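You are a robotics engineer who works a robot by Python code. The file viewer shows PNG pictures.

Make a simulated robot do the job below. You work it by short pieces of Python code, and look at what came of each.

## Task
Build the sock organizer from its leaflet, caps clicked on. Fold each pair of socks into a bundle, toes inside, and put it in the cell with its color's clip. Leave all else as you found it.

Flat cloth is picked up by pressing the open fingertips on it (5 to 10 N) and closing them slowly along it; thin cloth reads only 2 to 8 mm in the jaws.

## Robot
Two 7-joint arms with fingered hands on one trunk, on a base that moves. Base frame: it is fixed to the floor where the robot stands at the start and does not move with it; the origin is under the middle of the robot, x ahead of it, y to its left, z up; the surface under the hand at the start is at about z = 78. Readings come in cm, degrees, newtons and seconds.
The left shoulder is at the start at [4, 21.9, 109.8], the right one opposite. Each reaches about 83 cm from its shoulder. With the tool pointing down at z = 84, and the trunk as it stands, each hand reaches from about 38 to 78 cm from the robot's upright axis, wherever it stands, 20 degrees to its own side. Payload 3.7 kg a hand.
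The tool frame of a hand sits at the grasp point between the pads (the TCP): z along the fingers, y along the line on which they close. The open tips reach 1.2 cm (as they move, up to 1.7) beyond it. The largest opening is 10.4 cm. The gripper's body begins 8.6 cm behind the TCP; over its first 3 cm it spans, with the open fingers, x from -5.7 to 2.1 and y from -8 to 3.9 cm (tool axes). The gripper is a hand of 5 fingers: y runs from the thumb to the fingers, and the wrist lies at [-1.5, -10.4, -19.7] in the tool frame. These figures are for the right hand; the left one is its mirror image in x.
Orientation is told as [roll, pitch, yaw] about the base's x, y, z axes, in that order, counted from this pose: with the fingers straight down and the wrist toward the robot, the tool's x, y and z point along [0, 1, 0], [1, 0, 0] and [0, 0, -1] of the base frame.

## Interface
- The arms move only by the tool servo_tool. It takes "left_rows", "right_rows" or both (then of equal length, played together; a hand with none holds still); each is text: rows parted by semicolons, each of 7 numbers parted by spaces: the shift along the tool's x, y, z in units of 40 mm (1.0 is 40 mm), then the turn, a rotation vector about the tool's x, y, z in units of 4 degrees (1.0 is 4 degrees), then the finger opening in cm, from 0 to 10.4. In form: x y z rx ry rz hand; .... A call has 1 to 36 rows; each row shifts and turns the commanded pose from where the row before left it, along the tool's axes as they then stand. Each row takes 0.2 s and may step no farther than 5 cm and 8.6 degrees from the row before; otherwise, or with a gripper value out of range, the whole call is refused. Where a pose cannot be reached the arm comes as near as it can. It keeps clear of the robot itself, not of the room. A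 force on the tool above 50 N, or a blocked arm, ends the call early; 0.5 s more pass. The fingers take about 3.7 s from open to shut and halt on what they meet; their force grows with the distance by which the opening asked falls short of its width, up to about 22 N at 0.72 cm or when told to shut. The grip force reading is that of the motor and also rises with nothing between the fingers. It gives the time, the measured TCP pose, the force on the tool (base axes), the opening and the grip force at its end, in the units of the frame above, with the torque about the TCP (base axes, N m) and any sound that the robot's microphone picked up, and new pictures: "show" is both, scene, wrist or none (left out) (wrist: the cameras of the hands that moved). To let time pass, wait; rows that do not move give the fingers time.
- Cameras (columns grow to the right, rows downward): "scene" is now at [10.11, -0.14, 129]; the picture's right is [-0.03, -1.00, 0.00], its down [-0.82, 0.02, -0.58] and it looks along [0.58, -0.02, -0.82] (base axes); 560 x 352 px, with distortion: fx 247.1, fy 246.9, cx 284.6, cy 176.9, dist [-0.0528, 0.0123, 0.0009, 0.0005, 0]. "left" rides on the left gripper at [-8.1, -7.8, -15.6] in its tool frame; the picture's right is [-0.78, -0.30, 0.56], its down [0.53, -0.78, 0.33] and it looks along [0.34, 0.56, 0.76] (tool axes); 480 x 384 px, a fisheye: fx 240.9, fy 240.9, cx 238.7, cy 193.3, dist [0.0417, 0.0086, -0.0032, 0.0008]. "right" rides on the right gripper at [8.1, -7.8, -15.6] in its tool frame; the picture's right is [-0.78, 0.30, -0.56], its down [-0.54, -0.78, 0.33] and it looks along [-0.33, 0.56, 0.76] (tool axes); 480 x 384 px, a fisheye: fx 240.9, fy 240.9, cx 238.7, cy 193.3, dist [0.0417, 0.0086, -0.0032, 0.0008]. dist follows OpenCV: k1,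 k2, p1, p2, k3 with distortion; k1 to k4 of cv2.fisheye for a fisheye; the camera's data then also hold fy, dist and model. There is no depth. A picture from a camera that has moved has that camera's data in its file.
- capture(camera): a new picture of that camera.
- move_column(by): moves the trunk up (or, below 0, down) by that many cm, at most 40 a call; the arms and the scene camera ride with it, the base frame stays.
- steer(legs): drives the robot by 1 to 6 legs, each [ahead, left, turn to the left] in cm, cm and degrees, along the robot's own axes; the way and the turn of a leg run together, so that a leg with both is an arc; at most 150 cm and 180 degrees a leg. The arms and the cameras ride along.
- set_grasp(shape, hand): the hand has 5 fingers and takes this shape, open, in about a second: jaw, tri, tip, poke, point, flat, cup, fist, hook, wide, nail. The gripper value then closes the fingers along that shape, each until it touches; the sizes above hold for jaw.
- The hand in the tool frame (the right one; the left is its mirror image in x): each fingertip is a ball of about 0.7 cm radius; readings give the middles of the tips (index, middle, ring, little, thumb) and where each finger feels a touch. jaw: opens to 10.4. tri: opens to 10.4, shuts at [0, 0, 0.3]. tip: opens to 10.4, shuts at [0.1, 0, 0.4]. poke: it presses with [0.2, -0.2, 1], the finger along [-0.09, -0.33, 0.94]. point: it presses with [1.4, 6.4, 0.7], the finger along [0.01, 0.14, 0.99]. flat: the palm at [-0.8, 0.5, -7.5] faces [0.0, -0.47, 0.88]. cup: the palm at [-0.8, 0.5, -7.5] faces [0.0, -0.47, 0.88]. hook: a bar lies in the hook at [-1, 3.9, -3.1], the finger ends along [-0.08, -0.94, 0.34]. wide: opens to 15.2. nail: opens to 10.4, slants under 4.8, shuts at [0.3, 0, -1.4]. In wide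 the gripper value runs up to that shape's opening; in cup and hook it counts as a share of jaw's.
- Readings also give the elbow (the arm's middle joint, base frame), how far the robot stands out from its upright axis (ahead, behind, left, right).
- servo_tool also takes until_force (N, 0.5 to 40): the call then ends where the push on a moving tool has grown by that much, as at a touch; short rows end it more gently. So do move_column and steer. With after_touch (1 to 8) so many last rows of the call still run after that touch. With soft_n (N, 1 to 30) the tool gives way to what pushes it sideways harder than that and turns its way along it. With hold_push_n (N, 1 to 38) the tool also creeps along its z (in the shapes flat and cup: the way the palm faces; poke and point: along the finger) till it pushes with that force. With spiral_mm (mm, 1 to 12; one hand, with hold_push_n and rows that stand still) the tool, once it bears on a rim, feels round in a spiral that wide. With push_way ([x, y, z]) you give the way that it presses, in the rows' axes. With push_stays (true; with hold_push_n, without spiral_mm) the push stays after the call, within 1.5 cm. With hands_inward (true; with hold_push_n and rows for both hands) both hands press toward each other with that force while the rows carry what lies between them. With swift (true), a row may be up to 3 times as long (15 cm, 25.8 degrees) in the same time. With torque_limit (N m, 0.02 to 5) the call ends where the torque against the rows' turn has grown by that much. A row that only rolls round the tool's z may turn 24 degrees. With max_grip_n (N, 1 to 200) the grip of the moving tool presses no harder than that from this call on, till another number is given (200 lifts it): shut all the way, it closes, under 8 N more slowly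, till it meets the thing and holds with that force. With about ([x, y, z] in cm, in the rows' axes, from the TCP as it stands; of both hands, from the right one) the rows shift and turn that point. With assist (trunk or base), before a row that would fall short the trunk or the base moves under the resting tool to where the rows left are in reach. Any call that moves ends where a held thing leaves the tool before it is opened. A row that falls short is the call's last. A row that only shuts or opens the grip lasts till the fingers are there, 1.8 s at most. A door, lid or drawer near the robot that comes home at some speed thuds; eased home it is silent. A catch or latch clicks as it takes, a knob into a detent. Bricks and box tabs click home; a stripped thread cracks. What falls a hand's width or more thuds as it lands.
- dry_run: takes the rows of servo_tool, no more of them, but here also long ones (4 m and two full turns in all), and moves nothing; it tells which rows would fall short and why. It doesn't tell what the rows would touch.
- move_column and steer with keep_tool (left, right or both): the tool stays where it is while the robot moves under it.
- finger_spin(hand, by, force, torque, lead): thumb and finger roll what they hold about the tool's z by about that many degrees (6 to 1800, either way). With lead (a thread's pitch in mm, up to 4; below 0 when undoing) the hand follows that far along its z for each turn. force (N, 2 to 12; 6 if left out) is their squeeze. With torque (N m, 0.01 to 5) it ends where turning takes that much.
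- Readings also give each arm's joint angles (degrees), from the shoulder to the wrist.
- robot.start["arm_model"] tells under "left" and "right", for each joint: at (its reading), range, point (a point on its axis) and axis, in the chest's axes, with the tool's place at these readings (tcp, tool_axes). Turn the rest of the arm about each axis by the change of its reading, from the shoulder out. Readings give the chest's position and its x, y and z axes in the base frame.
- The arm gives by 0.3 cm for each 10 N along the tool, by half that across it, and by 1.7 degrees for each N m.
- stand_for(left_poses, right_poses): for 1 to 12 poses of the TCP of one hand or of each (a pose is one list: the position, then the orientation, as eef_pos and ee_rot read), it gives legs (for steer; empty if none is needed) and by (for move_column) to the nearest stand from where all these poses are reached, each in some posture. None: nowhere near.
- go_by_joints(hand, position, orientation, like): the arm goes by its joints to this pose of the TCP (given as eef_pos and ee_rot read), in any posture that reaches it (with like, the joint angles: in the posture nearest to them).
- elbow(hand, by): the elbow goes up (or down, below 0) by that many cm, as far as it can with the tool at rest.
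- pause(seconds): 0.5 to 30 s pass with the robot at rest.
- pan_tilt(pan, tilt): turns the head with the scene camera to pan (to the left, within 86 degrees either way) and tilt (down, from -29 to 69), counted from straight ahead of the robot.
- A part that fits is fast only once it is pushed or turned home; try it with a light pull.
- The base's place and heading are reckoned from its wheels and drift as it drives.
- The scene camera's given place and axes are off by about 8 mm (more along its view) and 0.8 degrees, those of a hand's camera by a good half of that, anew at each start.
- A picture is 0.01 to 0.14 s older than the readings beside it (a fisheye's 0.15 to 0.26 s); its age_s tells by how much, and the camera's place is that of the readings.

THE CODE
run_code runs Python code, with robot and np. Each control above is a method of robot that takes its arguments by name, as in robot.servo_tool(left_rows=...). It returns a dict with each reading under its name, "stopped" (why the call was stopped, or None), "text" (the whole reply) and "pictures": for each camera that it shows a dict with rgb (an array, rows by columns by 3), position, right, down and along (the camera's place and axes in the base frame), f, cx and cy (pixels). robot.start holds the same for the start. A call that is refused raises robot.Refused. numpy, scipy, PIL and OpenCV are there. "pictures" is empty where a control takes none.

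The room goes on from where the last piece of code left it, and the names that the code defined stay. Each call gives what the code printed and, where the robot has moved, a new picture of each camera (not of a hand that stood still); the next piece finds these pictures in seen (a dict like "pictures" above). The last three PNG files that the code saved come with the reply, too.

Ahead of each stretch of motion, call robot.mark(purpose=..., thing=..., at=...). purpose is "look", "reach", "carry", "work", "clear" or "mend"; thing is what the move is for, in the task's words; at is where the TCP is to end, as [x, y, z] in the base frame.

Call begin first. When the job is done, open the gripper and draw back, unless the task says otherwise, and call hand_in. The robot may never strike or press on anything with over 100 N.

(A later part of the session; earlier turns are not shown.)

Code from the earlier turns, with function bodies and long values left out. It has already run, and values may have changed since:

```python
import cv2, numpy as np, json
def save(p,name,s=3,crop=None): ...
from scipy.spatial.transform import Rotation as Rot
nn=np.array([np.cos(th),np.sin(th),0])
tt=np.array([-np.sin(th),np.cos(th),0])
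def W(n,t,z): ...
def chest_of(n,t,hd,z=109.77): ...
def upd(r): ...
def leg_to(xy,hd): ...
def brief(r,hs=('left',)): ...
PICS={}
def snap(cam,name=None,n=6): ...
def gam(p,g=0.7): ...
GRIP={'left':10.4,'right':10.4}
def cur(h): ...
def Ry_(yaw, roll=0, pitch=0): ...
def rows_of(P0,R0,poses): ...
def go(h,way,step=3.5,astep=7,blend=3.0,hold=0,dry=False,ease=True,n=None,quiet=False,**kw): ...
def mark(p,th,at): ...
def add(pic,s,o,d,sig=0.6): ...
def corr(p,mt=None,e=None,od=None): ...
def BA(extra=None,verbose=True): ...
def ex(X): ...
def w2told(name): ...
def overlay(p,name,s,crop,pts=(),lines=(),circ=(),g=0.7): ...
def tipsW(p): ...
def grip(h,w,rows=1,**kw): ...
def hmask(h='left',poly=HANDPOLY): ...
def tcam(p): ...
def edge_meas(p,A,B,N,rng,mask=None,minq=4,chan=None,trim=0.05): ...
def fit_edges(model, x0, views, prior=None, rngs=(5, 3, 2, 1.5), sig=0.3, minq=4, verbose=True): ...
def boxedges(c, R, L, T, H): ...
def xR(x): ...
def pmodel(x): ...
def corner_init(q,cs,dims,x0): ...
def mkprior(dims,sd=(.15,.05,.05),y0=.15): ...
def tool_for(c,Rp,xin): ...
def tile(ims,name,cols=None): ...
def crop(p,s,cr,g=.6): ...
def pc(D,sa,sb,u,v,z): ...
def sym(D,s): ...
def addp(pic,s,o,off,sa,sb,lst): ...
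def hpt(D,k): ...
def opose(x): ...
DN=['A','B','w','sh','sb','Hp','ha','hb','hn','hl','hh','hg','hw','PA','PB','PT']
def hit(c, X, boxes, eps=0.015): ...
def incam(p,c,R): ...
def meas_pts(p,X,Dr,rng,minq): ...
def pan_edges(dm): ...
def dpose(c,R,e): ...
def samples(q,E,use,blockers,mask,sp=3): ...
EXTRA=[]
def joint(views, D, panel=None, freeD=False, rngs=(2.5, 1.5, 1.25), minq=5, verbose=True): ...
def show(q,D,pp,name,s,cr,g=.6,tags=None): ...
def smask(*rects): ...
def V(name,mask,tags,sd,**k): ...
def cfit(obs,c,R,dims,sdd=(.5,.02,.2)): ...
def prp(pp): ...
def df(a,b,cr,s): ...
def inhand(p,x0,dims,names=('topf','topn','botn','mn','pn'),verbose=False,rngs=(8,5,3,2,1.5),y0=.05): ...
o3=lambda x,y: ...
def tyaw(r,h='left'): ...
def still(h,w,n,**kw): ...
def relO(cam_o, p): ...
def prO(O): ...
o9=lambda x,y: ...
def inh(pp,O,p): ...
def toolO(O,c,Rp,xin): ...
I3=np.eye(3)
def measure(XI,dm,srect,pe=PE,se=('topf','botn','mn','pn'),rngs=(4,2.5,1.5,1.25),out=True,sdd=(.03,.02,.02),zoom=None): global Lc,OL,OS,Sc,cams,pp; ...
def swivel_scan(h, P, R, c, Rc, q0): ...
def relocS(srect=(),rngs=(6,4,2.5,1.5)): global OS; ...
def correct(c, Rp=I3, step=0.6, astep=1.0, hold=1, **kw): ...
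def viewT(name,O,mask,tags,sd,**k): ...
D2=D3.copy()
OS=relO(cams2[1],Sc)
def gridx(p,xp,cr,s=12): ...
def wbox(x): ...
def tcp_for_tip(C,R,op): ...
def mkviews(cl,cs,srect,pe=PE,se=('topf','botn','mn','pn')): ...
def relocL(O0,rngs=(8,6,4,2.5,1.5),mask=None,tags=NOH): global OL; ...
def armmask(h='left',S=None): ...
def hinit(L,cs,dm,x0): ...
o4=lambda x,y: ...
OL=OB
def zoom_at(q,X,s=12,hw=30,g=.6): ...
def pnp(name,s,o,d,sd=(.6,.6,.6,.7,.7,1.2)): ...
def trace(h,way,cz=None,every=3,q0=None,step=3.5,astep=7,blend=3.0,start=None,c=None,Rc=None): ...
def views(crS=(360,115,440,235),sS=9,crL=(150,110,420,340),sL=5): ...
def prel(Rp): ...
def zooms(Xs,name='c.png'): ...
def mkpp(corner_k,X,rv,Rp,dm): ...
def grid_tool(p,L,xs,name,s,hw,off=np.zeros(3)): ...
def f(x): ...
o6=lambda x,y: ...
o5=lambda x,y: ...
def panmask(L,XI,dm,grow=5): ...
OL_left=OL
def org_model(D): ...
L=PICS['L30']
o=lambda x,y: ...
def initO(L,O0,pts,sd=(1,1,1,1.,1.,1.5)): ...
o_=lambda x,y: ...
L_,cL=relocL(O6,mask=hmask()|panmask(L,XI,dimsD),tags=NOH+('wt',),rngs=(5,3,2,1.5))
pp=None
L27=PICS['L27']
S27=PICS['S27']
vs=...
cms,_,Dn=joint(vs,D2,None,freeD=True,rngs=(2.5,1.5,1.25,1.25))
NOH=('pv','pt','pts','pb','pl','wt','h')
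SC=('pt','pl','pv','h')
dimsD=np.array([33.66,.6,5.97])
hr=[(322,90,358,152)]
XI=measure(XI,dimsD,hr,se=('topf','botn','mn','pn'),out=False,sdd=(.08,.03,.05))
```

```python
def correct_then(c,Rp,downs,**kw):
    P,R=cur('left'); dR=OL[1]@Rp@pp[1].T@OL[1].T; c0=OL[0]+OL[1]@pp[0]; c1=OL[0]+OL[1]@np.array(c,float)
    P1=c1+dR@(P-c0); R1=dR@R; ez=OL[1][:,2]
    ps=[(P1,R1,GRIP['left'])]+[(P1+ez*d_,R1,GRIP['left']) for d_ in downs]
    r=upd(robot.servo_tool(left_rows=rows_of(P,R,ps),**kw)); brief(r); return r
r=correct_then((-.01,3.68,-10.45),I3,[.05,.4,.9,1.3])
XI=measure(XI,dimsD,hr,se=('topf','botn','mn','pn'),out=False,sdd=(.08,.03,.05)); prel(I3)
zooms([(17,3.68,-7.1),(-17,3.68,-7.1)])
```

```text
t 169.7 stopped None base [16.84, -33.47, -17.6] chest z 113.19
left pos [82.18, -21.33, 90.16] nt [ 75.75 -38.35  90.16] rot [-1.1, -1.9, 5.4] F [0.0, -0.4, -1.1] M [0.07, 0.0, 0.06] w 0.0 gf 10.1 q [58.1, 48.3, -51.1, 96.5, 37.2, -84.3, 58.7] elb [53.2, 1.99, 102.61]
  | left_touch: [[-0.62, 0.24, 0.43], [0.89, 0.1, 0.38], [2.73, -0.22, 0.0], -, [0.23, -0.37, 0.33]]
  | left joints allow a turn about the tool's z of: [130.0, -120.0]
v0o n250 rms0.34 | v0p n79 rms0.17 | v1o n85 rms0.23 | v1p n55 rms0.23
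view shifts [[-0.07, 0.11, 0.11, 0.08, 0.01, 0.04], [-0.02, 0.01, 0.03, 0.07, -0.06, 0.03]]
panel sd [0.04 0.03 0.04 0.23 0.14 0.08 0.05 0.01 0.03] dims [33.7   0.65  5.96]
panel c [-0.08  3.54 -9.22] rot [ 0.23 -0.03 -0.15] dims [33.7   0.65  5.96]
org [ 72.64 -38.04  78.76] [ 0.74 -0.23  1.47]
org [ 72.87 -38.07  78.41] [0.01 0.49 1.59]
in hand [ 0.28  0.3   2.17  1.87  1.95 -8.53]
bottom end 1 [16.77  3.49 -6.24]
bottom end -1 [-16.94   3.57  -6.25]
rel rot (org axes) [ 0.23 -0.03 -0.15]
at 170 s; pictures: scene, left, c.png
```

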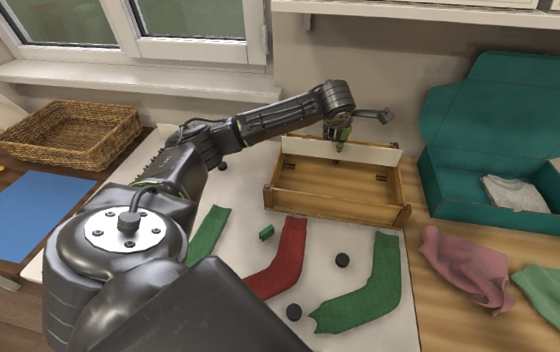

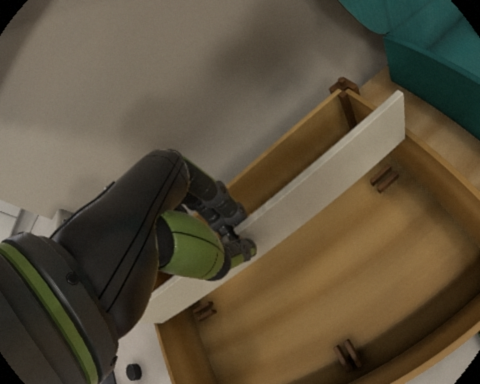

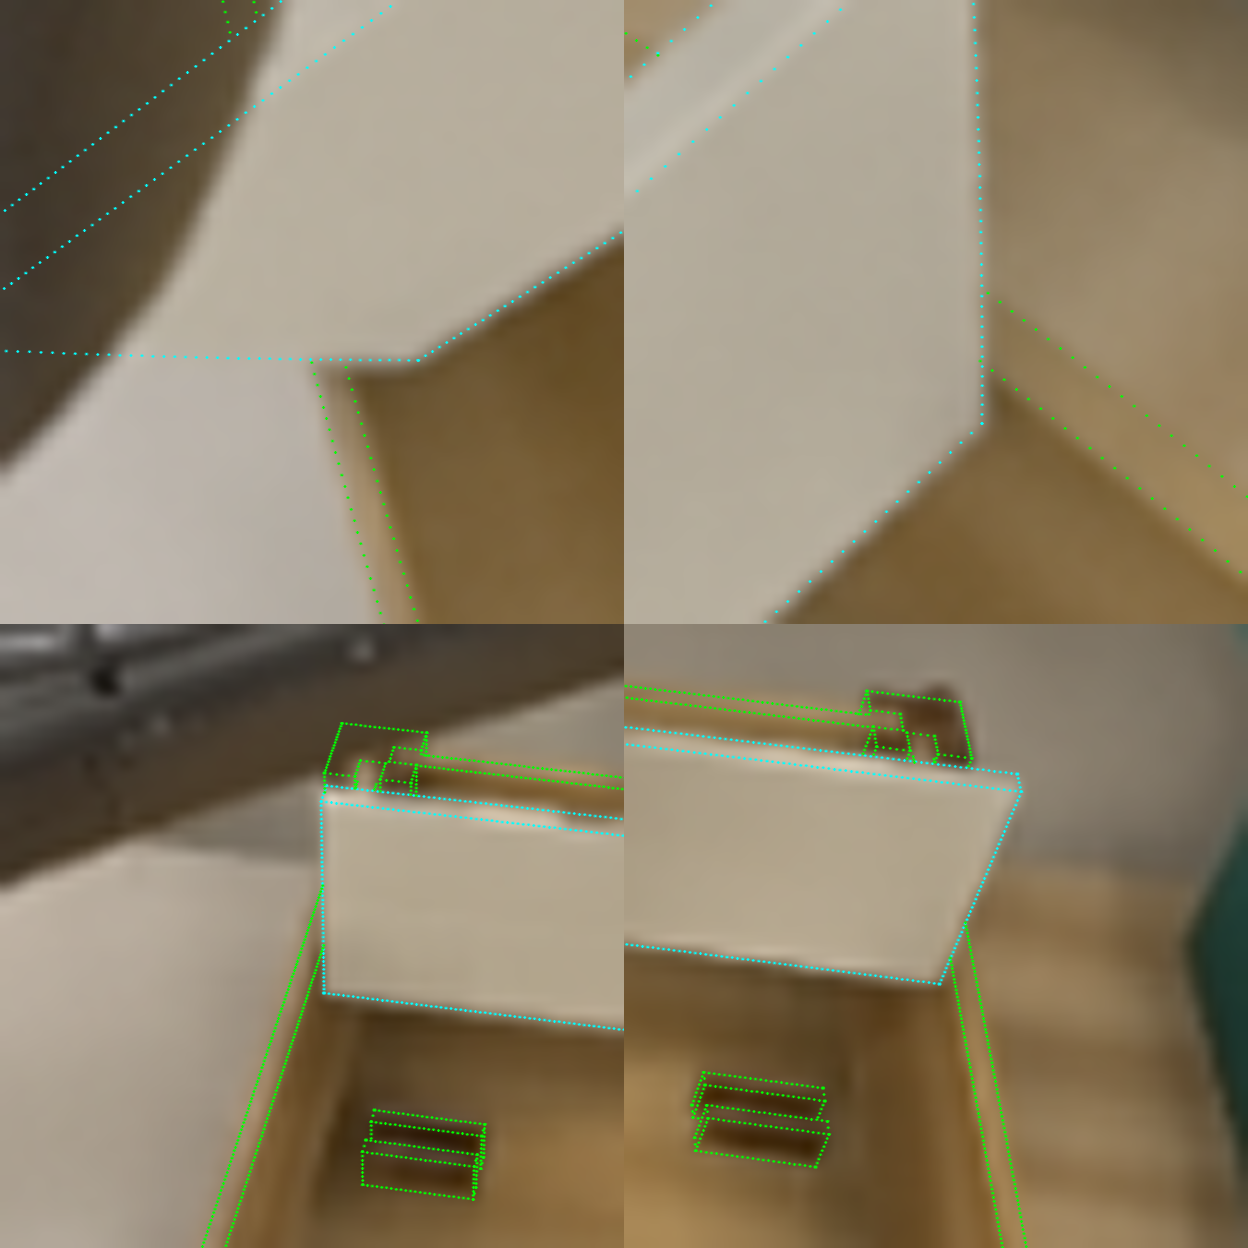

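```python
r=correct_then((0,3.68,-9.1),I3,[.4])
r=upd(robot.move_column(by=-4.2,until_force=3)); brief(r)
hr=[(322,85,362,156)]
XI=measure(XI,dimsD,hr,se=('topf','botn','mn','pn'),out=False,sdd=(.08,.03,.05)); prel(I3)
zooms([(14.2,3.68,-1.2),(-14.2,3.68,-1.2)])
```

```text
t 170.4 stopped None base [16.84, -33.47, -17.6] chest z 113.19
left pos [82.26, -21.16, 89.63] nt [ 75.86 -38.2   89.63] rot [-0.9, -2.3, 4.9] F [-0.4, -0.2, -1.0] M [0.04, -0.03, 0.04] w 0.0 gf 10.6 q [57.4, 48.6, -51.2, 96.5, 36.7, -83.1, 58.5] elb [53.0, 2.2, 102.41]
  | left_touch: [[-0.62, 0.31, 0.39], [1.02, 0.05, 0.37], [2.67, -0.15, -0.03], -, [0.15, -0.45, 0.28]]
  | left joints allow a turn about the tool's z of: [130.0, -120.0]
t 173.6 stopped None base [16.84, -33.47, -17.6] chest z 109.25
left pos [82.33, -21.19, 85.51] nt [ 75.93 -38.24  85.51] rot [-0.9, -2.4, 4.9] F [-0.3, -0.4, -0.9] M [0.06, -0.02, 0.04] w 0.0 gf 9.8 q [57.9, 48.8, -52.2, 96.2, 36.9, -82.5, 58.9] elb [53.0, 2.21, 98.58]
  | left_touch: [[-0.69, 0.37, 0.41], [1.06, 0.01, 0.39], [2.66, -0.2, 0.0], -, [0.19, -0.46, 0.35]]
v0o n229 rms0.32 | v0p n79 rms0.10 | v1o n92 rms0.23 | v1p n55 rms0.21
view shifts [[0.02, -0.04, -0.21, 0.08, 0.01, -0.02], [-0.01, 0.01, -0.11, -0.22, 0.01, -0.01]]
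panel sd [0.04 0.02 0.04 0.21 0.13 0.08 0.05 0.01 0.03] dims [33.58  0.63  5.97]
panel c [ 0.04  3.65 -4.51] rot [-1.13 -0.04  0.46] dims [33.58  0.63  5.97]
org [ 72.6  -38.02  78.97] [ 0.76 -0.15  1.5 ]
org [ 72.88 -38.09  78.53] [0.02 0.27 1.59]
in hand [ 0.37  0.18  2.03  1.11  1.88 -8.42]
bottom end 1 [16.83  3.84 -1.51]
bottom end -1 [-16.75   3.57  -1.53]
rel rot (org axes) [-1.13 -0.04  0.46]
at 174 s; pictures: scene, right, left, c.png
```

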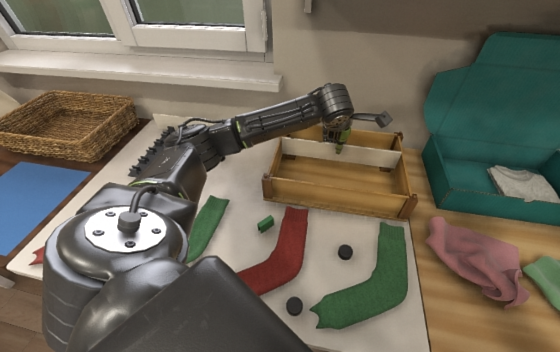

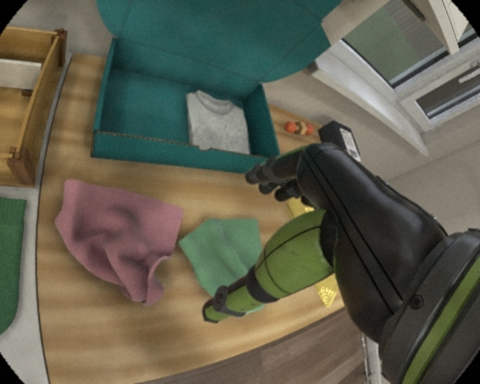

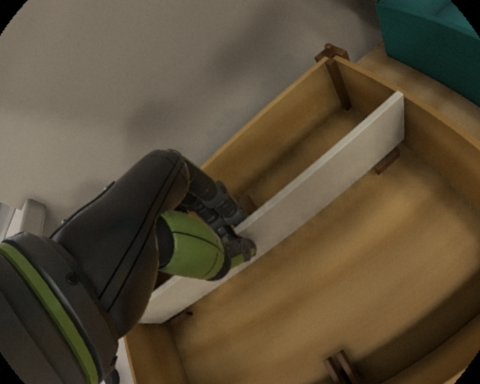

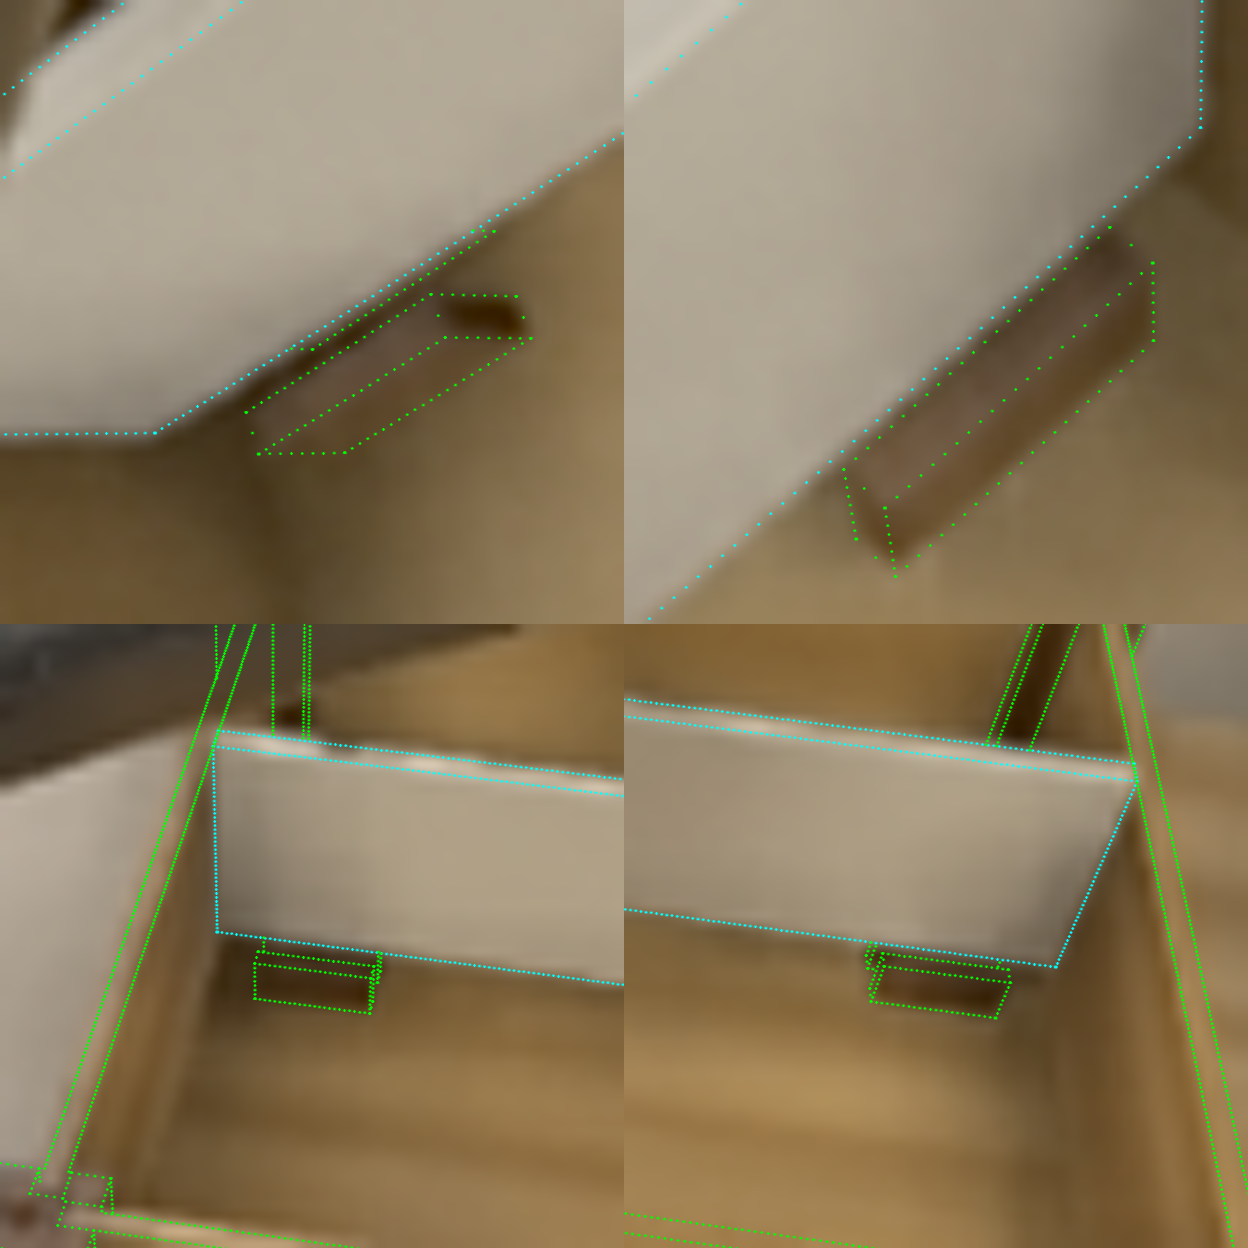

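```python
tg=mkpp((0,0,1),(0.02,3.68,-1.38),(-1.0,0,0),I3,pp[2])
r=correct(tg[0],tg[1])
XI=measure(XI,dimsD,hr,se=('topf','botn','mn','pn'),out=False,sdd=(.08,.03,.05)); prel(I3)
zooms([(14.2,3.68,-1.2),(-14.2,3.68,-1.2)])
```

```text
t 174.3 stopped None base [16.84, -33.47, -17.6] chest z 109.25
left pos [82.28, -21.22, 85.34] nt [ 75.87 -38.26  85.34] rot [-0.9, -2.3, 5.4] F [-0.5, 0.0, -1.2] M [0.02, -0.07, 0.02] w 0.0 gf 10.0 q [57.7, 48.6, -52.3, 96.2, 36.5, -82.8, 59.5] elb [52.99, 2.11, 98.51]
  | left_touch: [[-0.72, 0.25, 0.38], [1.09, 0.09, 0.39], [2.65, -0.19, -0.01], -, [0.15, -0.4, 0.27]]
  | left joints allow a turn about the tool's z of: [130.0, -120.0]
v0o n231 rms0.33 | v0p n72 rms0.10 | v1o n93 rms0.24 | v1p n51 rms0.24
view shifts [[-0.05, -0.06, 0.03, -0.02, 0.01, 0.02], [-0.01, -0.01, -0.0, -0.01, -0.02, -0.0]]
panel sd [0.06 0.03 0.06 0.22 0.17 0.09 0.08 0.01 0.04] dims [33.66  0.63  5.98]
panel c [ 0.03  3.71 -4.28] rot [-0.88  0.11 -0.14] dims [33.66  0.63  5.98]
org [ 72.55 -38.07  78.94] [ 0.77 -0.16  1.47]
org [ 72.87 -38.09  78.53] [-0.    0.26  1.6 ]
in hand [ 0.34  0.25  2.12  1.25  2.02 -8.5 ]
bottom end 1 [16.87  3.71 -1.32]
bottom end -1 [-16.79   3.79  -1.26]
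rel rot (org axes) [-0.88  0.11 -0.14]
at 174 s; pictures: scene, c.png
```

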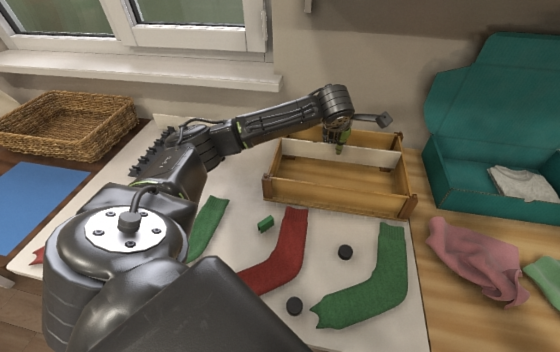

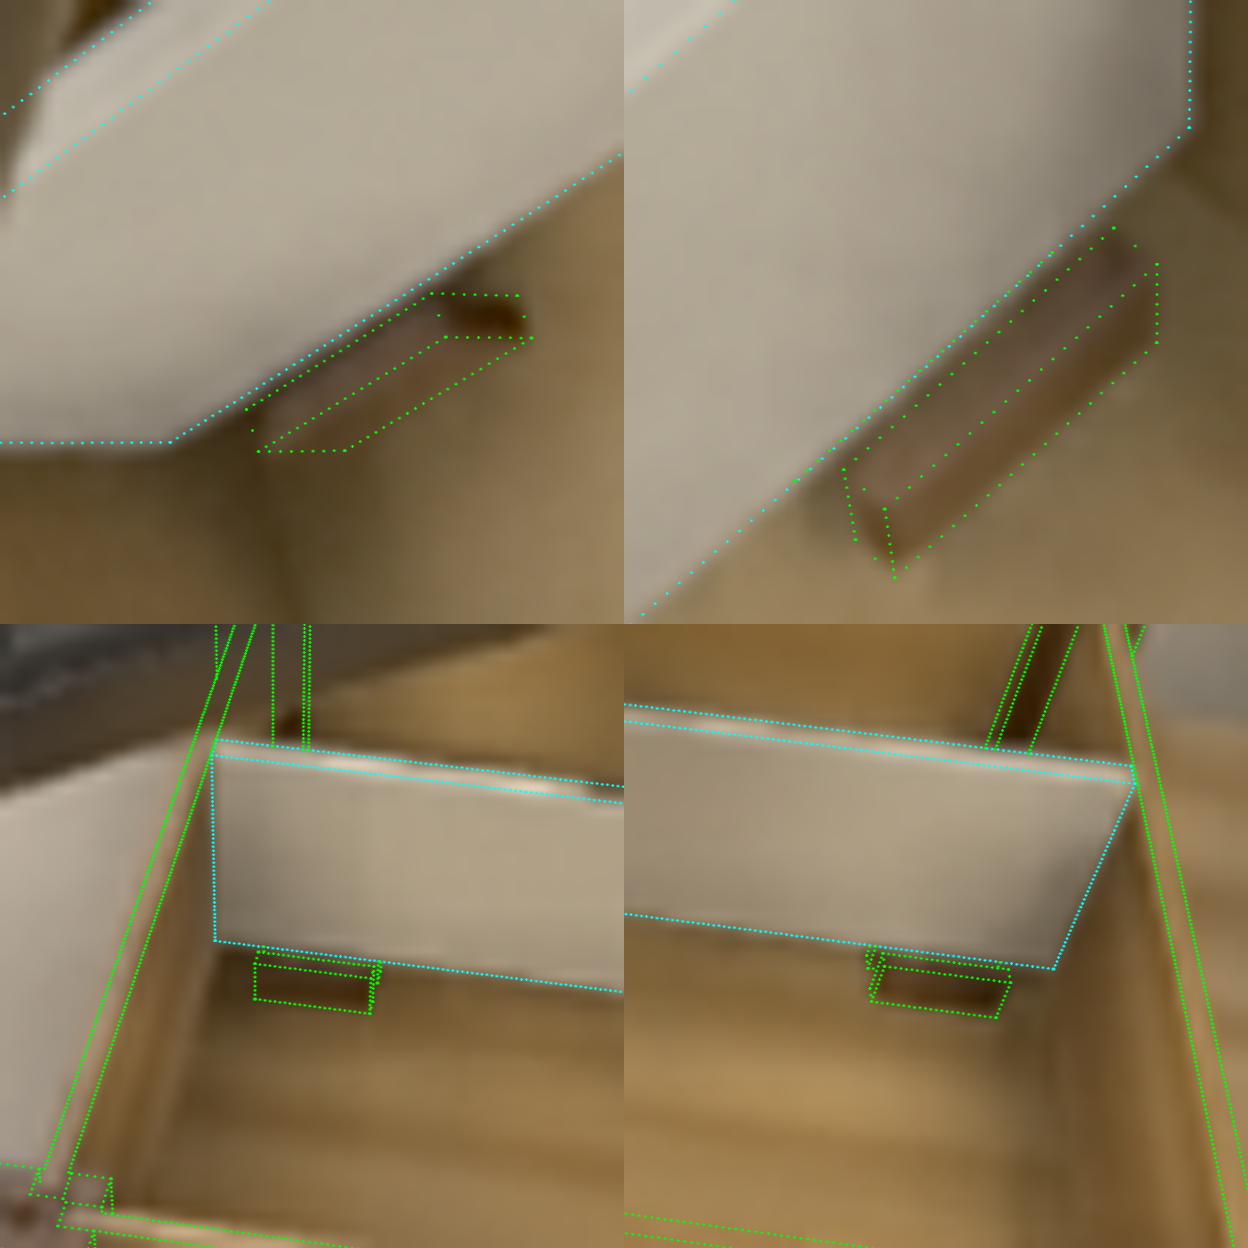

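```python
P,R=cur('left'); ea=OL[1][:,0]; eb=OL[1][:,1]; ez=OL[1][:,2]
d=-.07*eb
ps=[(P+d+z*ez,R,0) for z in (0,.1,.4,.8,1.2,1.5,1.7)]
r=upd(robot.servo_tool(left_rows=rows_of(P,R,ps),until_force=5)); brief(r)
XI=measure(XI,dimsD,hr,se=('topf','botn','mn','pn'),out=False,sdd=(.08,.03,.05)); prel(I3)
zooms([(14.2,3.68,-1.2),(-14.2,3.68,-1.2)])
```

```text
t 176.5 stopped stopped in row 7 (left hand): the force on the tool changed by as much as was asked; the commanded pose now lies on the row's line, as far along as the tool got base [16.84, -33.47, -17.6] chest z 109.25
left pos [82.28, -21.21, 84.0] nt [ 75.87 -38.25  84.  ] rot [-0.9, -2.3, 5.4] F [0.3, 0.1, 1.0] M [0.06, 0.02, 0.05] w 0.0 gf 9.9 q [56.2, 48.5, -52.5, 95.7, 35.4, -81.2, 60.0] elb [52.81, 2.19, 98.0]
  | left_touch: [[-0.66, 0.29, 0.39], [1.16, 0.08, 0.43], [2.56, -0.12, -0.03], -, [0.17, -0.38, 0.24]]
  | left joints allow a turn about the tool's z of: [130.0, -120.0]
  | stopped in row 7 (left hand): the force on the tool changed by as much as was asked; the commanded pose now lies on the row's line, as far along as the tool got
v0o n220 rms0.31 | v0p n57 rms0.09 | v1o n102 rms0.26 | v1p n35 rms0.13
view shifts [[0.01, 0.07, -0.08, 0.0, -0.05, 0.02], [0.01, 0.01, -0.04, -0.13, 0.04, -0.02]]
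panel sd [0.06 0.04 0.07 0.23 0.23 0.15 0.08 0.01 0.04] dims [33.66  0.62  5.95]
panel c [ 0.17  3.56 -3.07] rot [-1.3   0.06 -0.18] dims [33.66  0.62  5.95]
org [ 72.62 -38.06  79.02] [ 0.72 -0.16  1.46]
org [ 72.88 -38.08  78.57] [0.04 0.13 1.62]
in hand [ 0.47  0.16  1.89  0.83  1.95 -8.51]
bottom end 1 [17.    3.57 -0.12]
bottom end -1 [-16.65   3.68  -0.08]
rel rot (org axes) [-1.3   0.06 -0.18]
at 177 s; pictures: scene, left, c.png
```

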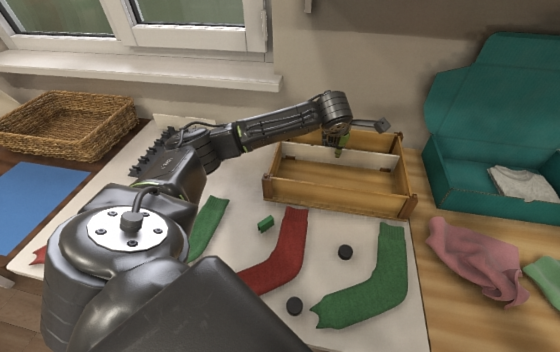

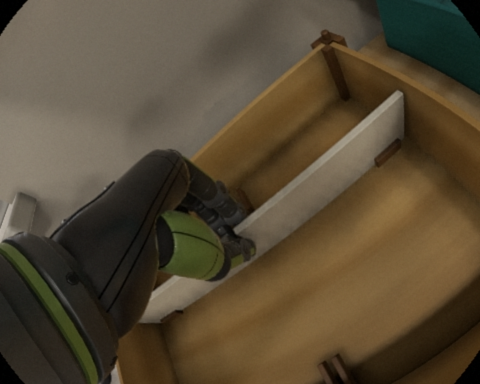

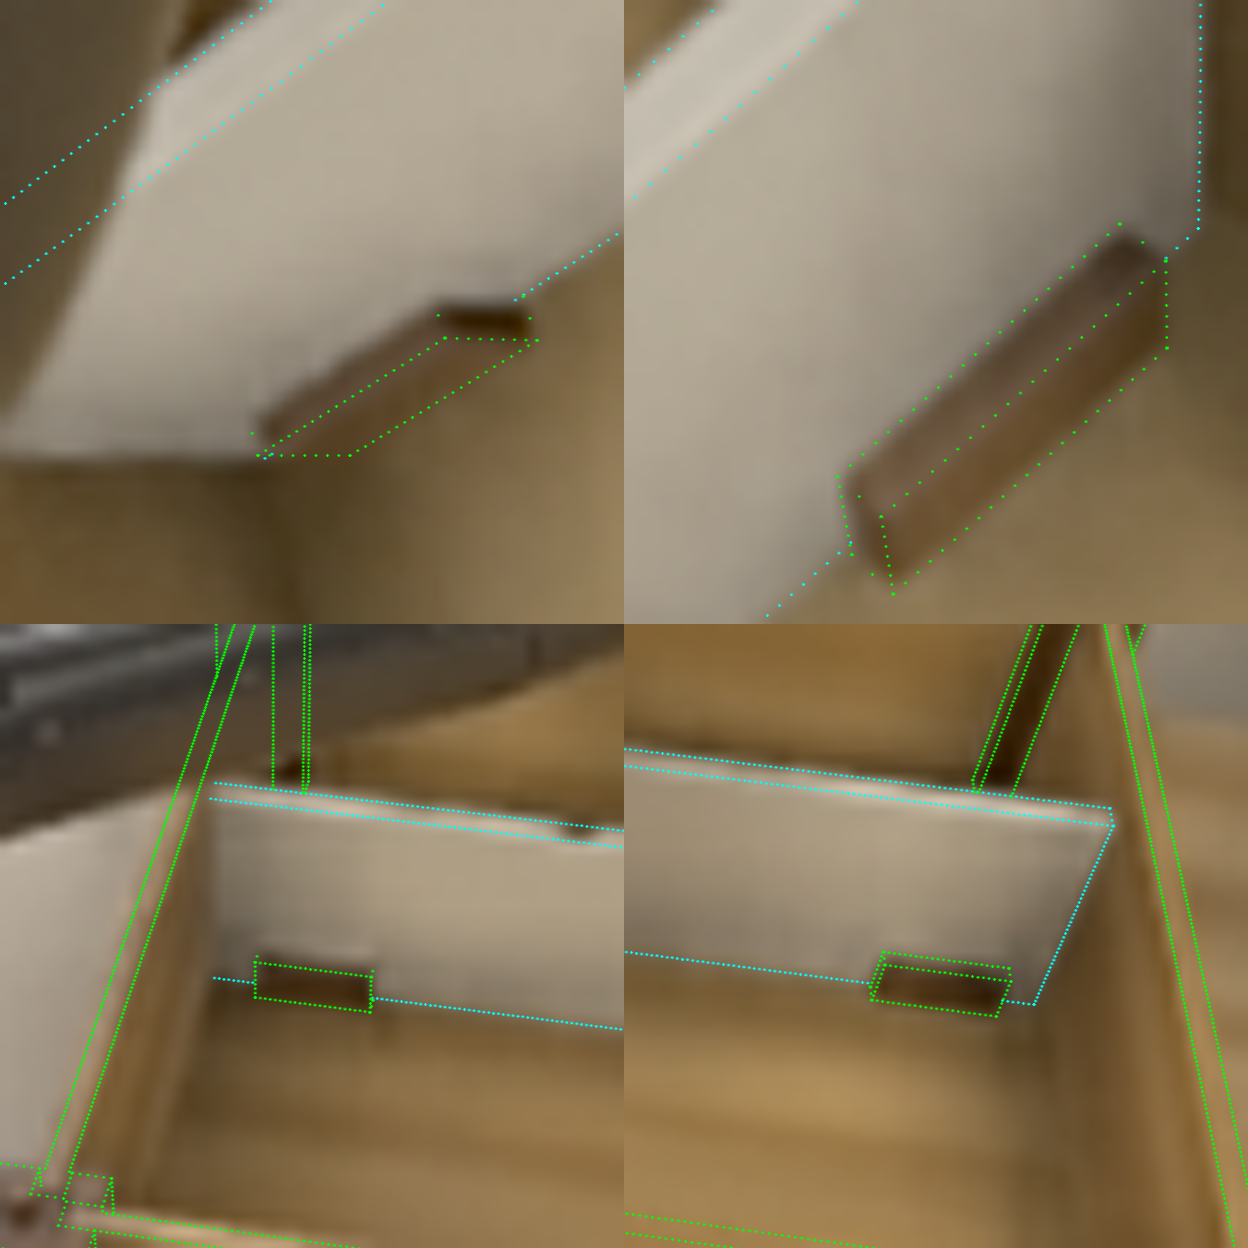

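```python
OL_div=OL
EXTRA.append(np.array([[-16.8,3.4,-5.95],[16.8,3.93,0]]))
P,R=cur('left')
mark('clear','long divider',P+[0,0,9])
grip('left',2.0,1)
r=upd(robot.move_column(by=8)); brief(r)
L=snap('left','L31'); S=snap('scene','S31'); save(gam(L,.7),'a.png',3); save(gam(S,.9),'b.png',7,(245,90,430,230))
```

```text
t 177.7 stopped None base [16.84, -33.47, -17.6] chest z 109.25
left pos [82.26, -21.23, 83.95] nt [ 75.85 -38.27  83.95] rot [-0.9, -2.3, 5.4] F [-0.1, 0.0, 0.4] M [0.02, 0.01, 0.01] w 1.94 gf 0.2 q [56.1, 48.5, -52.5, 95.8, 35.4, -81.2, 60.0] elb [52.7, 2.21, 97.89]
  | left_mean force: [-0.03, 0.05, 0.86]
  | right_mean force: [-0.09, -0.11, 0.13]
  | left joints allow a turn about the tool's z of: [130.0, -120.0]
  tips [[-0.55, 1.64, 0.44], [1.09, 1.66, 0.41], [2.68, 1.65, 0.01], [4.21, 1.85, -1.25], [0.02, -1.81, 0.36]]
t 179.3 stopped None base [16.84, -33.47, -17.6] chest z 117.36
left pos [82.25, -21.27, 91.88] nt [ 75.83 -38.3   91.88] rot [-0.9, -2.2, 5.4] F [-0.4, -0.3, -0.3] M [0.05, -0.09, 0.04] w 1.94 gf 0.1 q [55.8, 48.4, -52.4, 95.8, 35.2, -81.2, 60.0] elb [52.71, 2.11, 105.89]
at 179 s; pictures: scene, right, left, a.png, b.png
```

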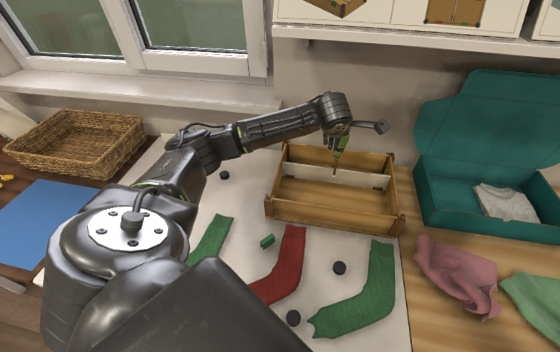

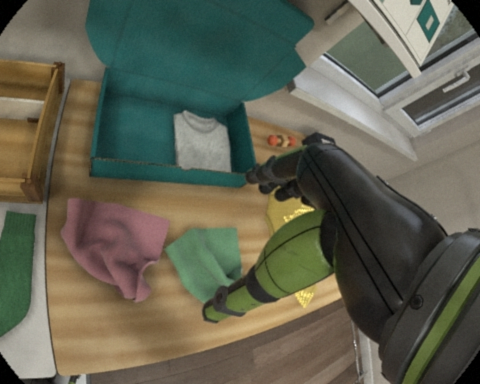

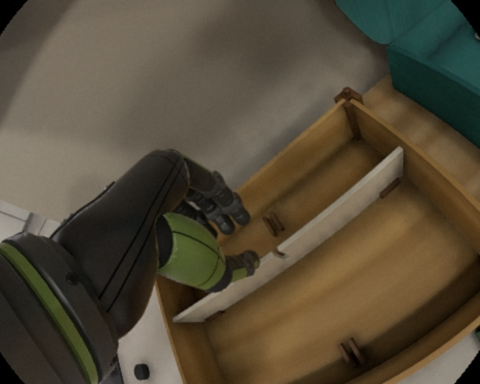

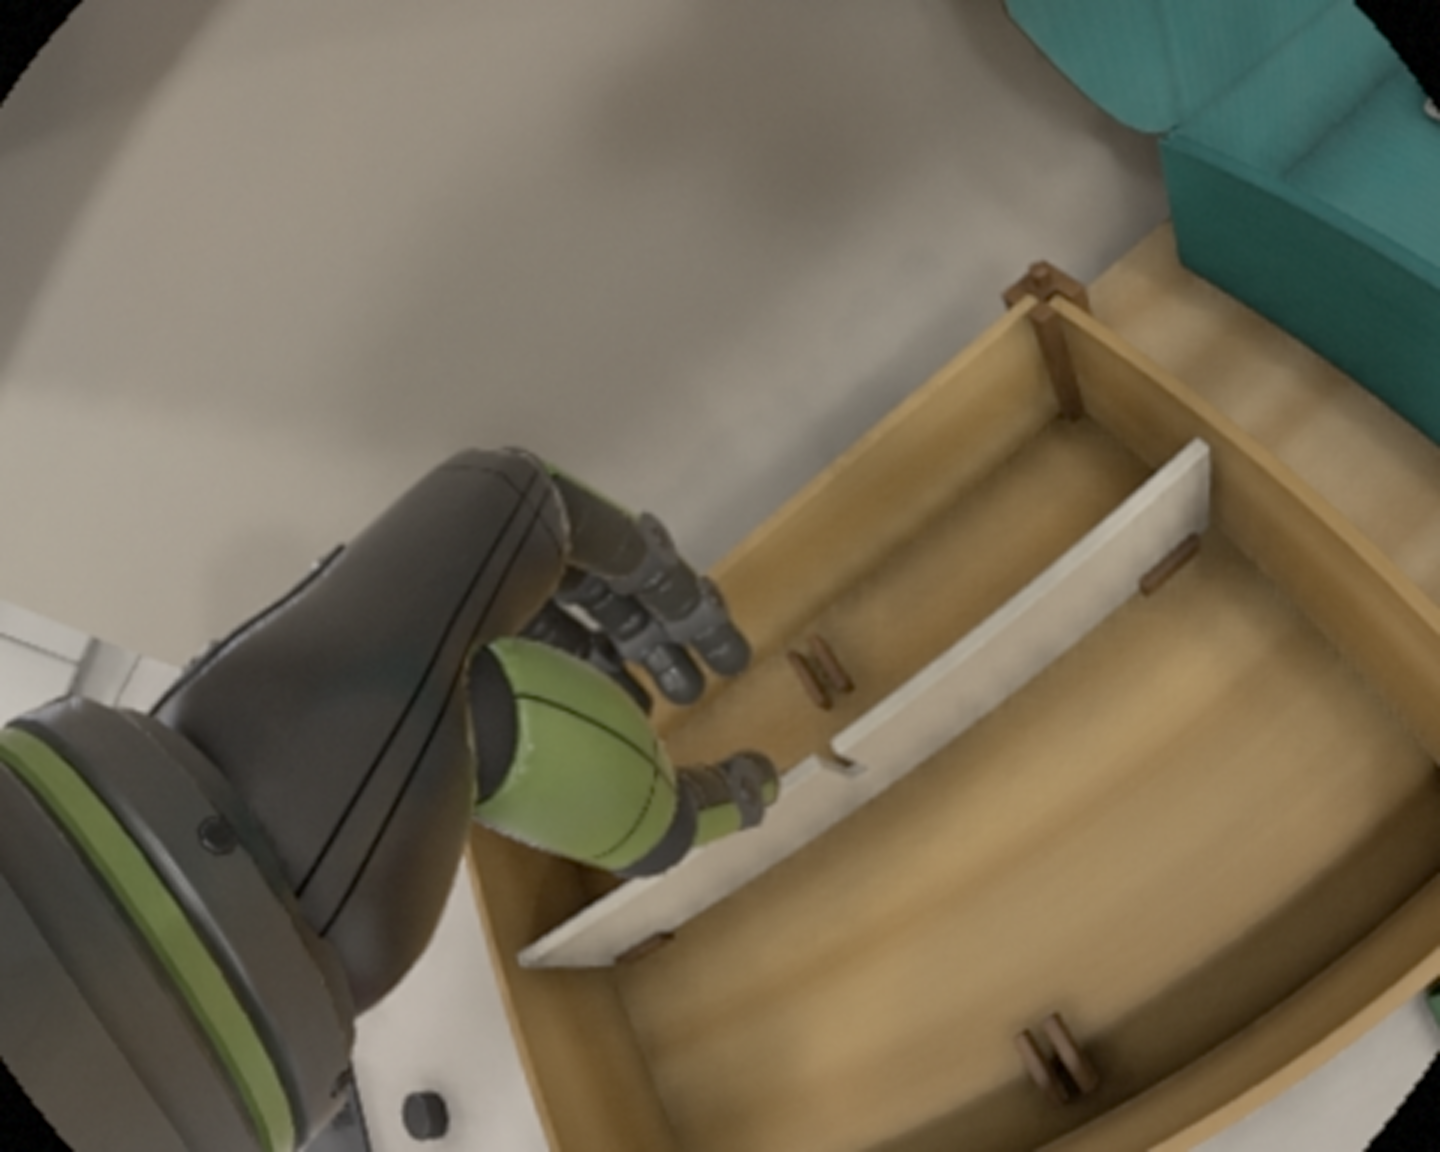

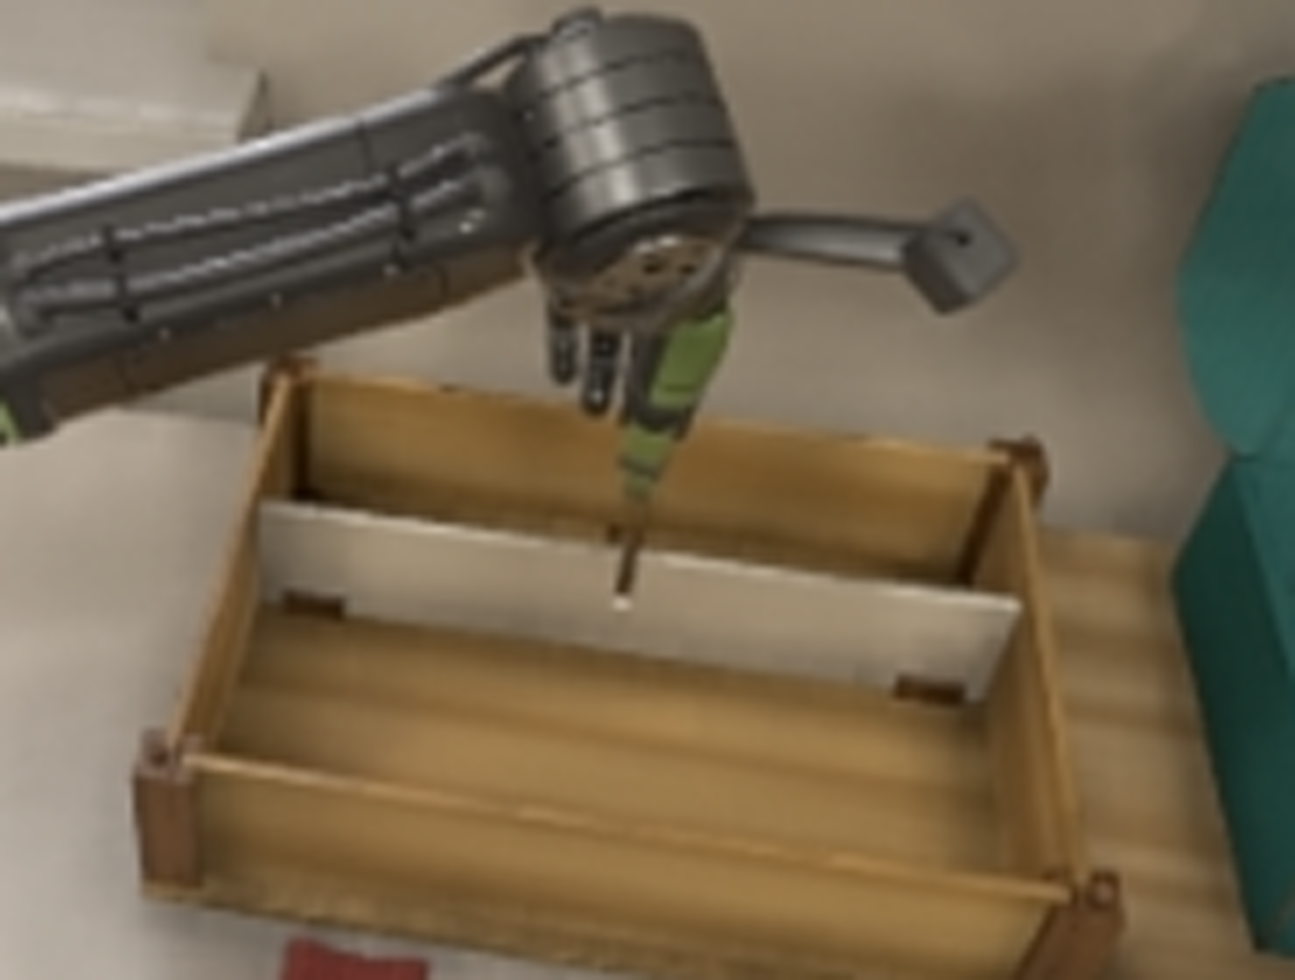

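```python
def Rlean(yaw,lean):  # lean: tool z tips toward -x of the upright tool (wrist toward +x side)
    return Ry_(yaw)@Rot.from_euler('y',-lean,degrees=True).as_matrix()
print(Rlean(0,20)[:,2]@np.array([nn,tt,[0,0,1]]).T)
qg=[56,95,-88,56,133,-30,-34]; qp=[70,50,-80,80,40,-100,130]
for (n_,t_,hd) in [(9.33,-36.28,-30),(9.33,-32,-30),(9.33,-28,-30),(9.33,-36.28,-20),(9.33,-40,-35)]:
  for cz in (113,122):
    for lean in (0,15,25):
        c,Rc=chest_of(n_,t_,hd,cz)
        a=swivel_scan('left',W(83,14.5,83.3),Rlean(-5,lean),c,Rc,qg)
        b=swivel_scan('left',W(73,-38.2,92),Rlean(85,lean),c,Rc,qp)
        b2=swivel_scan('left',W(73,-38.2,83.5),Rlean(85,lean),c,Rc,qp)
        print((n_,t_,hd),cz,lean,'grasp',a[1:],'hover',b,'down',b2[1:])
```

```text
[-0.   -0.34 -0.94]
(9.33, -36.28, -30) 113 0 grasp (np.float64(5.6), np.float64(0.55)) hover ([106, 21, -130, 60, 100, -101, 145], np.float64(14.3), np.float64(0.0)) down (np.float64(18.6), np.float64(0.0))
(9.33, -36.28, -30) 113 15 grasp (np.float64(5.5), np.float64(3.48)) hover ([108, 26, -126, 76, 87, -98, 164], np.float64(8.2), np.float64(0.0)) down (np.float64(8.0), np.float64(0.0))
(9.33, -36.28, -30) 113 25 grasp (np.float64(5.5), np.float64(5.46)) hover ([93, 34, -102, 85, 63, -111, 171], np.float64(1.2), np.float64(0.0)) down (np.float64(3.5), np.float64(0.0))
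(9.33, -36.28, -30) 122 0 grasp (np.float64(5.5), np.float64(2.35)) hover ([94, 21, -125, 56, 93, -96, 147], np.float64(18.9), np.float64(0.0)) down (np.float64(23.3), np.float64(0.0))
(9.33, -36.28, -30) 122 15 grasp (np.float64(5.5), np.float64(5.29)) hover ([85, 30, -103, 72, 65, -104, 164], np.float64(8.2), np.float64(0.0)) down (np.float64(12.4), np.float64(0.0))
(9.33, -36.28, -30) 122 25 grasp (np.float64(4.8), np.float64(7.33)) hover ([73, 32, -87, 80, 45, -111, 168], np.float64(3.6), np.float64(0.0)) down (np.float64(7.5), np.float64(0.0))
(9.33, -32, -30) 113 0 grasp (np.float64(33.2), np.float64(0.0)) hover ([104, 13, -131, 49, 103, -102, 142], np.float64(12.9), np.float64(0.0)) down (np.float64(17.3), np.float64(0.0))
(9.33, -32, -30) 113 15 grasp (np.float64(5.6), np.float64(1.34)) hover ([107, 18, -128, 68, 92, -97, 162], np.float64(9.8), np.float64(0.0)) down (np.float64(8.8), np.float64(0.0))
(9.33, -32, -30) 113 25 grasp (np.float64(5.5), np.float64(3.25)) hover ([93, 26, -103, 76, 65, -111, 170], np.float64(1.6), np.float64(0.0)) down (np.float64(4.0), np.float64(0.0))
(9.33, -32, -30) 122 0 grasp (np.float64(5.7), np.float64(0.34)) hover ([92, 12, -126, 44, 96, -97, 144], np.float64(17.6), np.float64(0.0)) down (np.float64(21.9), np.float64(0.0))
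(9.33, -32, -30) 122 15 grasp (np.float64(5.5), np.float64(3.19)) hover ([86, 21, -107, 63, 69, -102, 163], np.float64(9.0), np.float64(0.0)) down (np.float64(13.6), np.float64(0.0))
(9.33, -32, -30) 122 25 grasp (np.float64(5.5), np.float64(5.18)) hover ([74, 24, -88, 71, 46, -111, 168], np.float64(4.2), np.float64(0.0)) down (np.float64(8.3), np.float64(0.0))
(9.33, -28, -30) 113 0 grasp (np.float64(46.4), np.float64(0.0)) hover ([99, 3, -132, 33, 105, -105, 136], np.float64(10.5), np.float64(0.0)) down (np.float64(14.9), np.float64(0.0))
(9.33, -28, -30) 113 15 grasp (np.float64(22.3), np.float64(0.0)) hover ([104, 10, -128, 57, 94, -98, 159], np.float64(12.8), np.float64(0.0)) down (np.float64(10.8), np.float64(0.0))
(9.33, -28, -30) 113 25 grasp (np.float64(5.5), np.float64(1.3)) hover ([94, 18, -105, 67, 67, -109, 169], np.float64(2.8), np.float64(0.0)) down (np.float64(5.4), np.float64(0.0))
(9.33, -28, -30) 122 0 grasp (np.float64(31.8), np.float64(0.0)) hover ([87, 1, -126, 24, 96, -100, 136], np.float64(15.1), np.float64(0.0)) down (np.float64(5.6), np.float64(1.11))
(9.33, -28, -30) 122 15 grasp (np.float64(5.5), np.float64(1.35)) hover ([88, 11, -115, 52, 77, -98, 161], np.float64(10.9), np.float64(0.0)) down (np.float64(16.4), np.float64(0.0))
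(9.33, -28, -30) 122 25 grasp (np.float64(5.5), np.float64(3.29)) hover ([76, 16, -89, 61, 46, -109, 166], np.float64(5.6), np.float64(0.0)) down (np.float64(10.2), np.float64(0.0))
(9.33, -36.28, -20) 113 0 grasp (np.float64(5.6), np.float64(1.57)) hover ([101, 3, -129, 40, 101, -102, 134], np.float64(13.5), np.float64(0.0)) down (np.float64(17.6), np.float64(0.0))
(9.33, -36.28, -20) 113 15 grasp (np.float64(5.5), np.float64(4.31)) hover ([105, 10, -125, 62, 90, -96, 156], np.float64(15.6), np.float64(0.0)) down (np.float64(13.8), np.float64(0.0))
(9.33, -36.28, -20) 113 25 grasp (np.float64(5.5), np.float64(6.17)) hover ([95, 17, -106, 72, 65, -106, 166], np.float64(6.2), np.float64(0.0)) down (np.float64(8.4), np.float64(0.0))
(9.33, -36.28, -20) 122 0 grasp (np.float64(5.5), np.float64(3.36)) hover ([89, 1, -124, 33, 92, -97, 135], np.float64(17.9), np.float64(0.0)) down (np.float64(5.7), np.float64(0.4))
(9.33, -36.28, -20) 122 15 grasp (np.float64(5.5), np.float64(6.12)) hover ([89, 11, -113, 58, 73, -97, 158], np.float64(13.9), np.float64(0.0)) down (np.float64(18.4), np.float64(0.0))
(9.33, -36.28, -20) 122 25 grasp (np.float64(5.5), np.float64(8.05)) hover ([77, 16, -92, 67, 46, -106, 163], np.float64(8.6), np.float64(0.0)) down (np.float64(12.6), np.float64(0.0))
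(9.33, -40, -35) 113 0 grasp (np.float64(5.5), np.float64(2.28)) hover ([111, 36, -131, 74, 96, -101, 149], np.float64(14.0), np.float64(0.0)) down (np.float64(18.9), np.float64(0.0))
(9.33, -40, -35) 113 15 grasp (np.float64(5.2), np.float64(5.37)) hover ([108, 43, -122, 88, 80, -103, 166], np.float64(5.9), np.float64(0.0)) down (np.float64(6.3), np.float64(0.0))
(9.33, -40, -35) 113 25 grasp (np.float64(5.5), np.float64(7.44)) hover ([93, 48, -101, 96, 61, -113, 172], np.float64(-0.1), np.float64(0.0)) down (np.float64(2.0), np.float64(0.0))
(9.33, -40, -35) 122 0 grasp (np.float64(5.5), np.float64(4.05)) hover ([97, 36, -125, 70, 89, -96, 152], np.float64(19.2), np.float64(0.0)) down (np.float64(20.4), np.float64(0.0))
(9.33, -40, -35) 122 15 grasp (np.float64(5.5), np.float64(7.14)) hover ([82, 45, -99, 85, 61, -106, 166], np.float64(6.4), np.float64(0.0)) down (np.float64(10.4), np.float64(0.0))
(9.33, -40, -35) 122 25 grasp (np.float64(5.5), np.float64(9.26)) hover ([69, 46, -83, 91, 44, -113, 169], np.float64(2.1), np.float64(0.0)) down (np.float64(5.9), np.float64(0.0))
at 179 s; pictures: none, as the robot has not moved
```

```python
def Rpl(yaw,pitch,lean): return Ry_(yaw,0,pitch)@Rot.from_euler('y',-lean,degrees=True).as_matrix()
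Rg=Rpl(-4,-8,-5)
way=[(W(72,-25,94),Ry_(-6)),(W(74,0,92),Rpl(-5,-5,-3)),(W(80.5,14.3,87.3),Rg,1.8)]
qa=trace('left',way+[(W(82.8,14.6,86.5),Rg),(W(82.8,14.6,83.2),Rg)])
go('left',way+[(W(82.8,14.6,86.5),Rg),(W(82.8,14.6,83.2),Rg)],dry=True)
# sill check from two earlier hand pictures and the scene
L=PICS['L28']; S=PICS['S27']
lines=[(W(87.6,-18,94),W(87.6,40,94)),(W(87.6,-18,97.5),W(87.6,40,97.5),(255,0,0))]
tile([overlay(corr(L),None,2,(0,0,480,384),lines=lines),overlay(corr(S),None,3,(0,0,320,200),lines=lines)],'a.png')
```

```text
0 [ 75. -37.  92.] [ 55  50 -52  97  36 -81  60] err 0.00 mg 34
3 [ 73. -28.  94.] [ 49  67 -48 108  45 -78  59] err 0.01 mg 36
6 [ 73. -18.  93.] [ 42  86 -49 111  53 -62  57] err 0.02 mg 33
9 [73. -8. 93.] [ 38 100 -56 105  60 -41  51] err 0.02 mg 39
12 [75.  2. 91.] [ 35 105 -64  92  74 -24  34] err 0.06 mg 42
15 [79. 11. 89.] [ 41  96 -72  68 109 -20  -9] err 0.16 mg 51
18 [83. 15. 84.] [ 41  80 -68  37 134 -27 -43] err 0.06 mg 30
19 [83. 15. 83.] [ 40  79 -67  35 136 -27 -45] err 0.02 mg 28
20 every row is in reach
left fingertips at the last pose, as now bent (base frame): [[79.4, 31.6, 83.1], [79.1, 33.3, 83.3], [78.9, 34.9, 83.8], [78.7, 36.2, 85.1], [75.9, 31.7, 82.8]]
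at 179 s; pictures: scene, a.png
```

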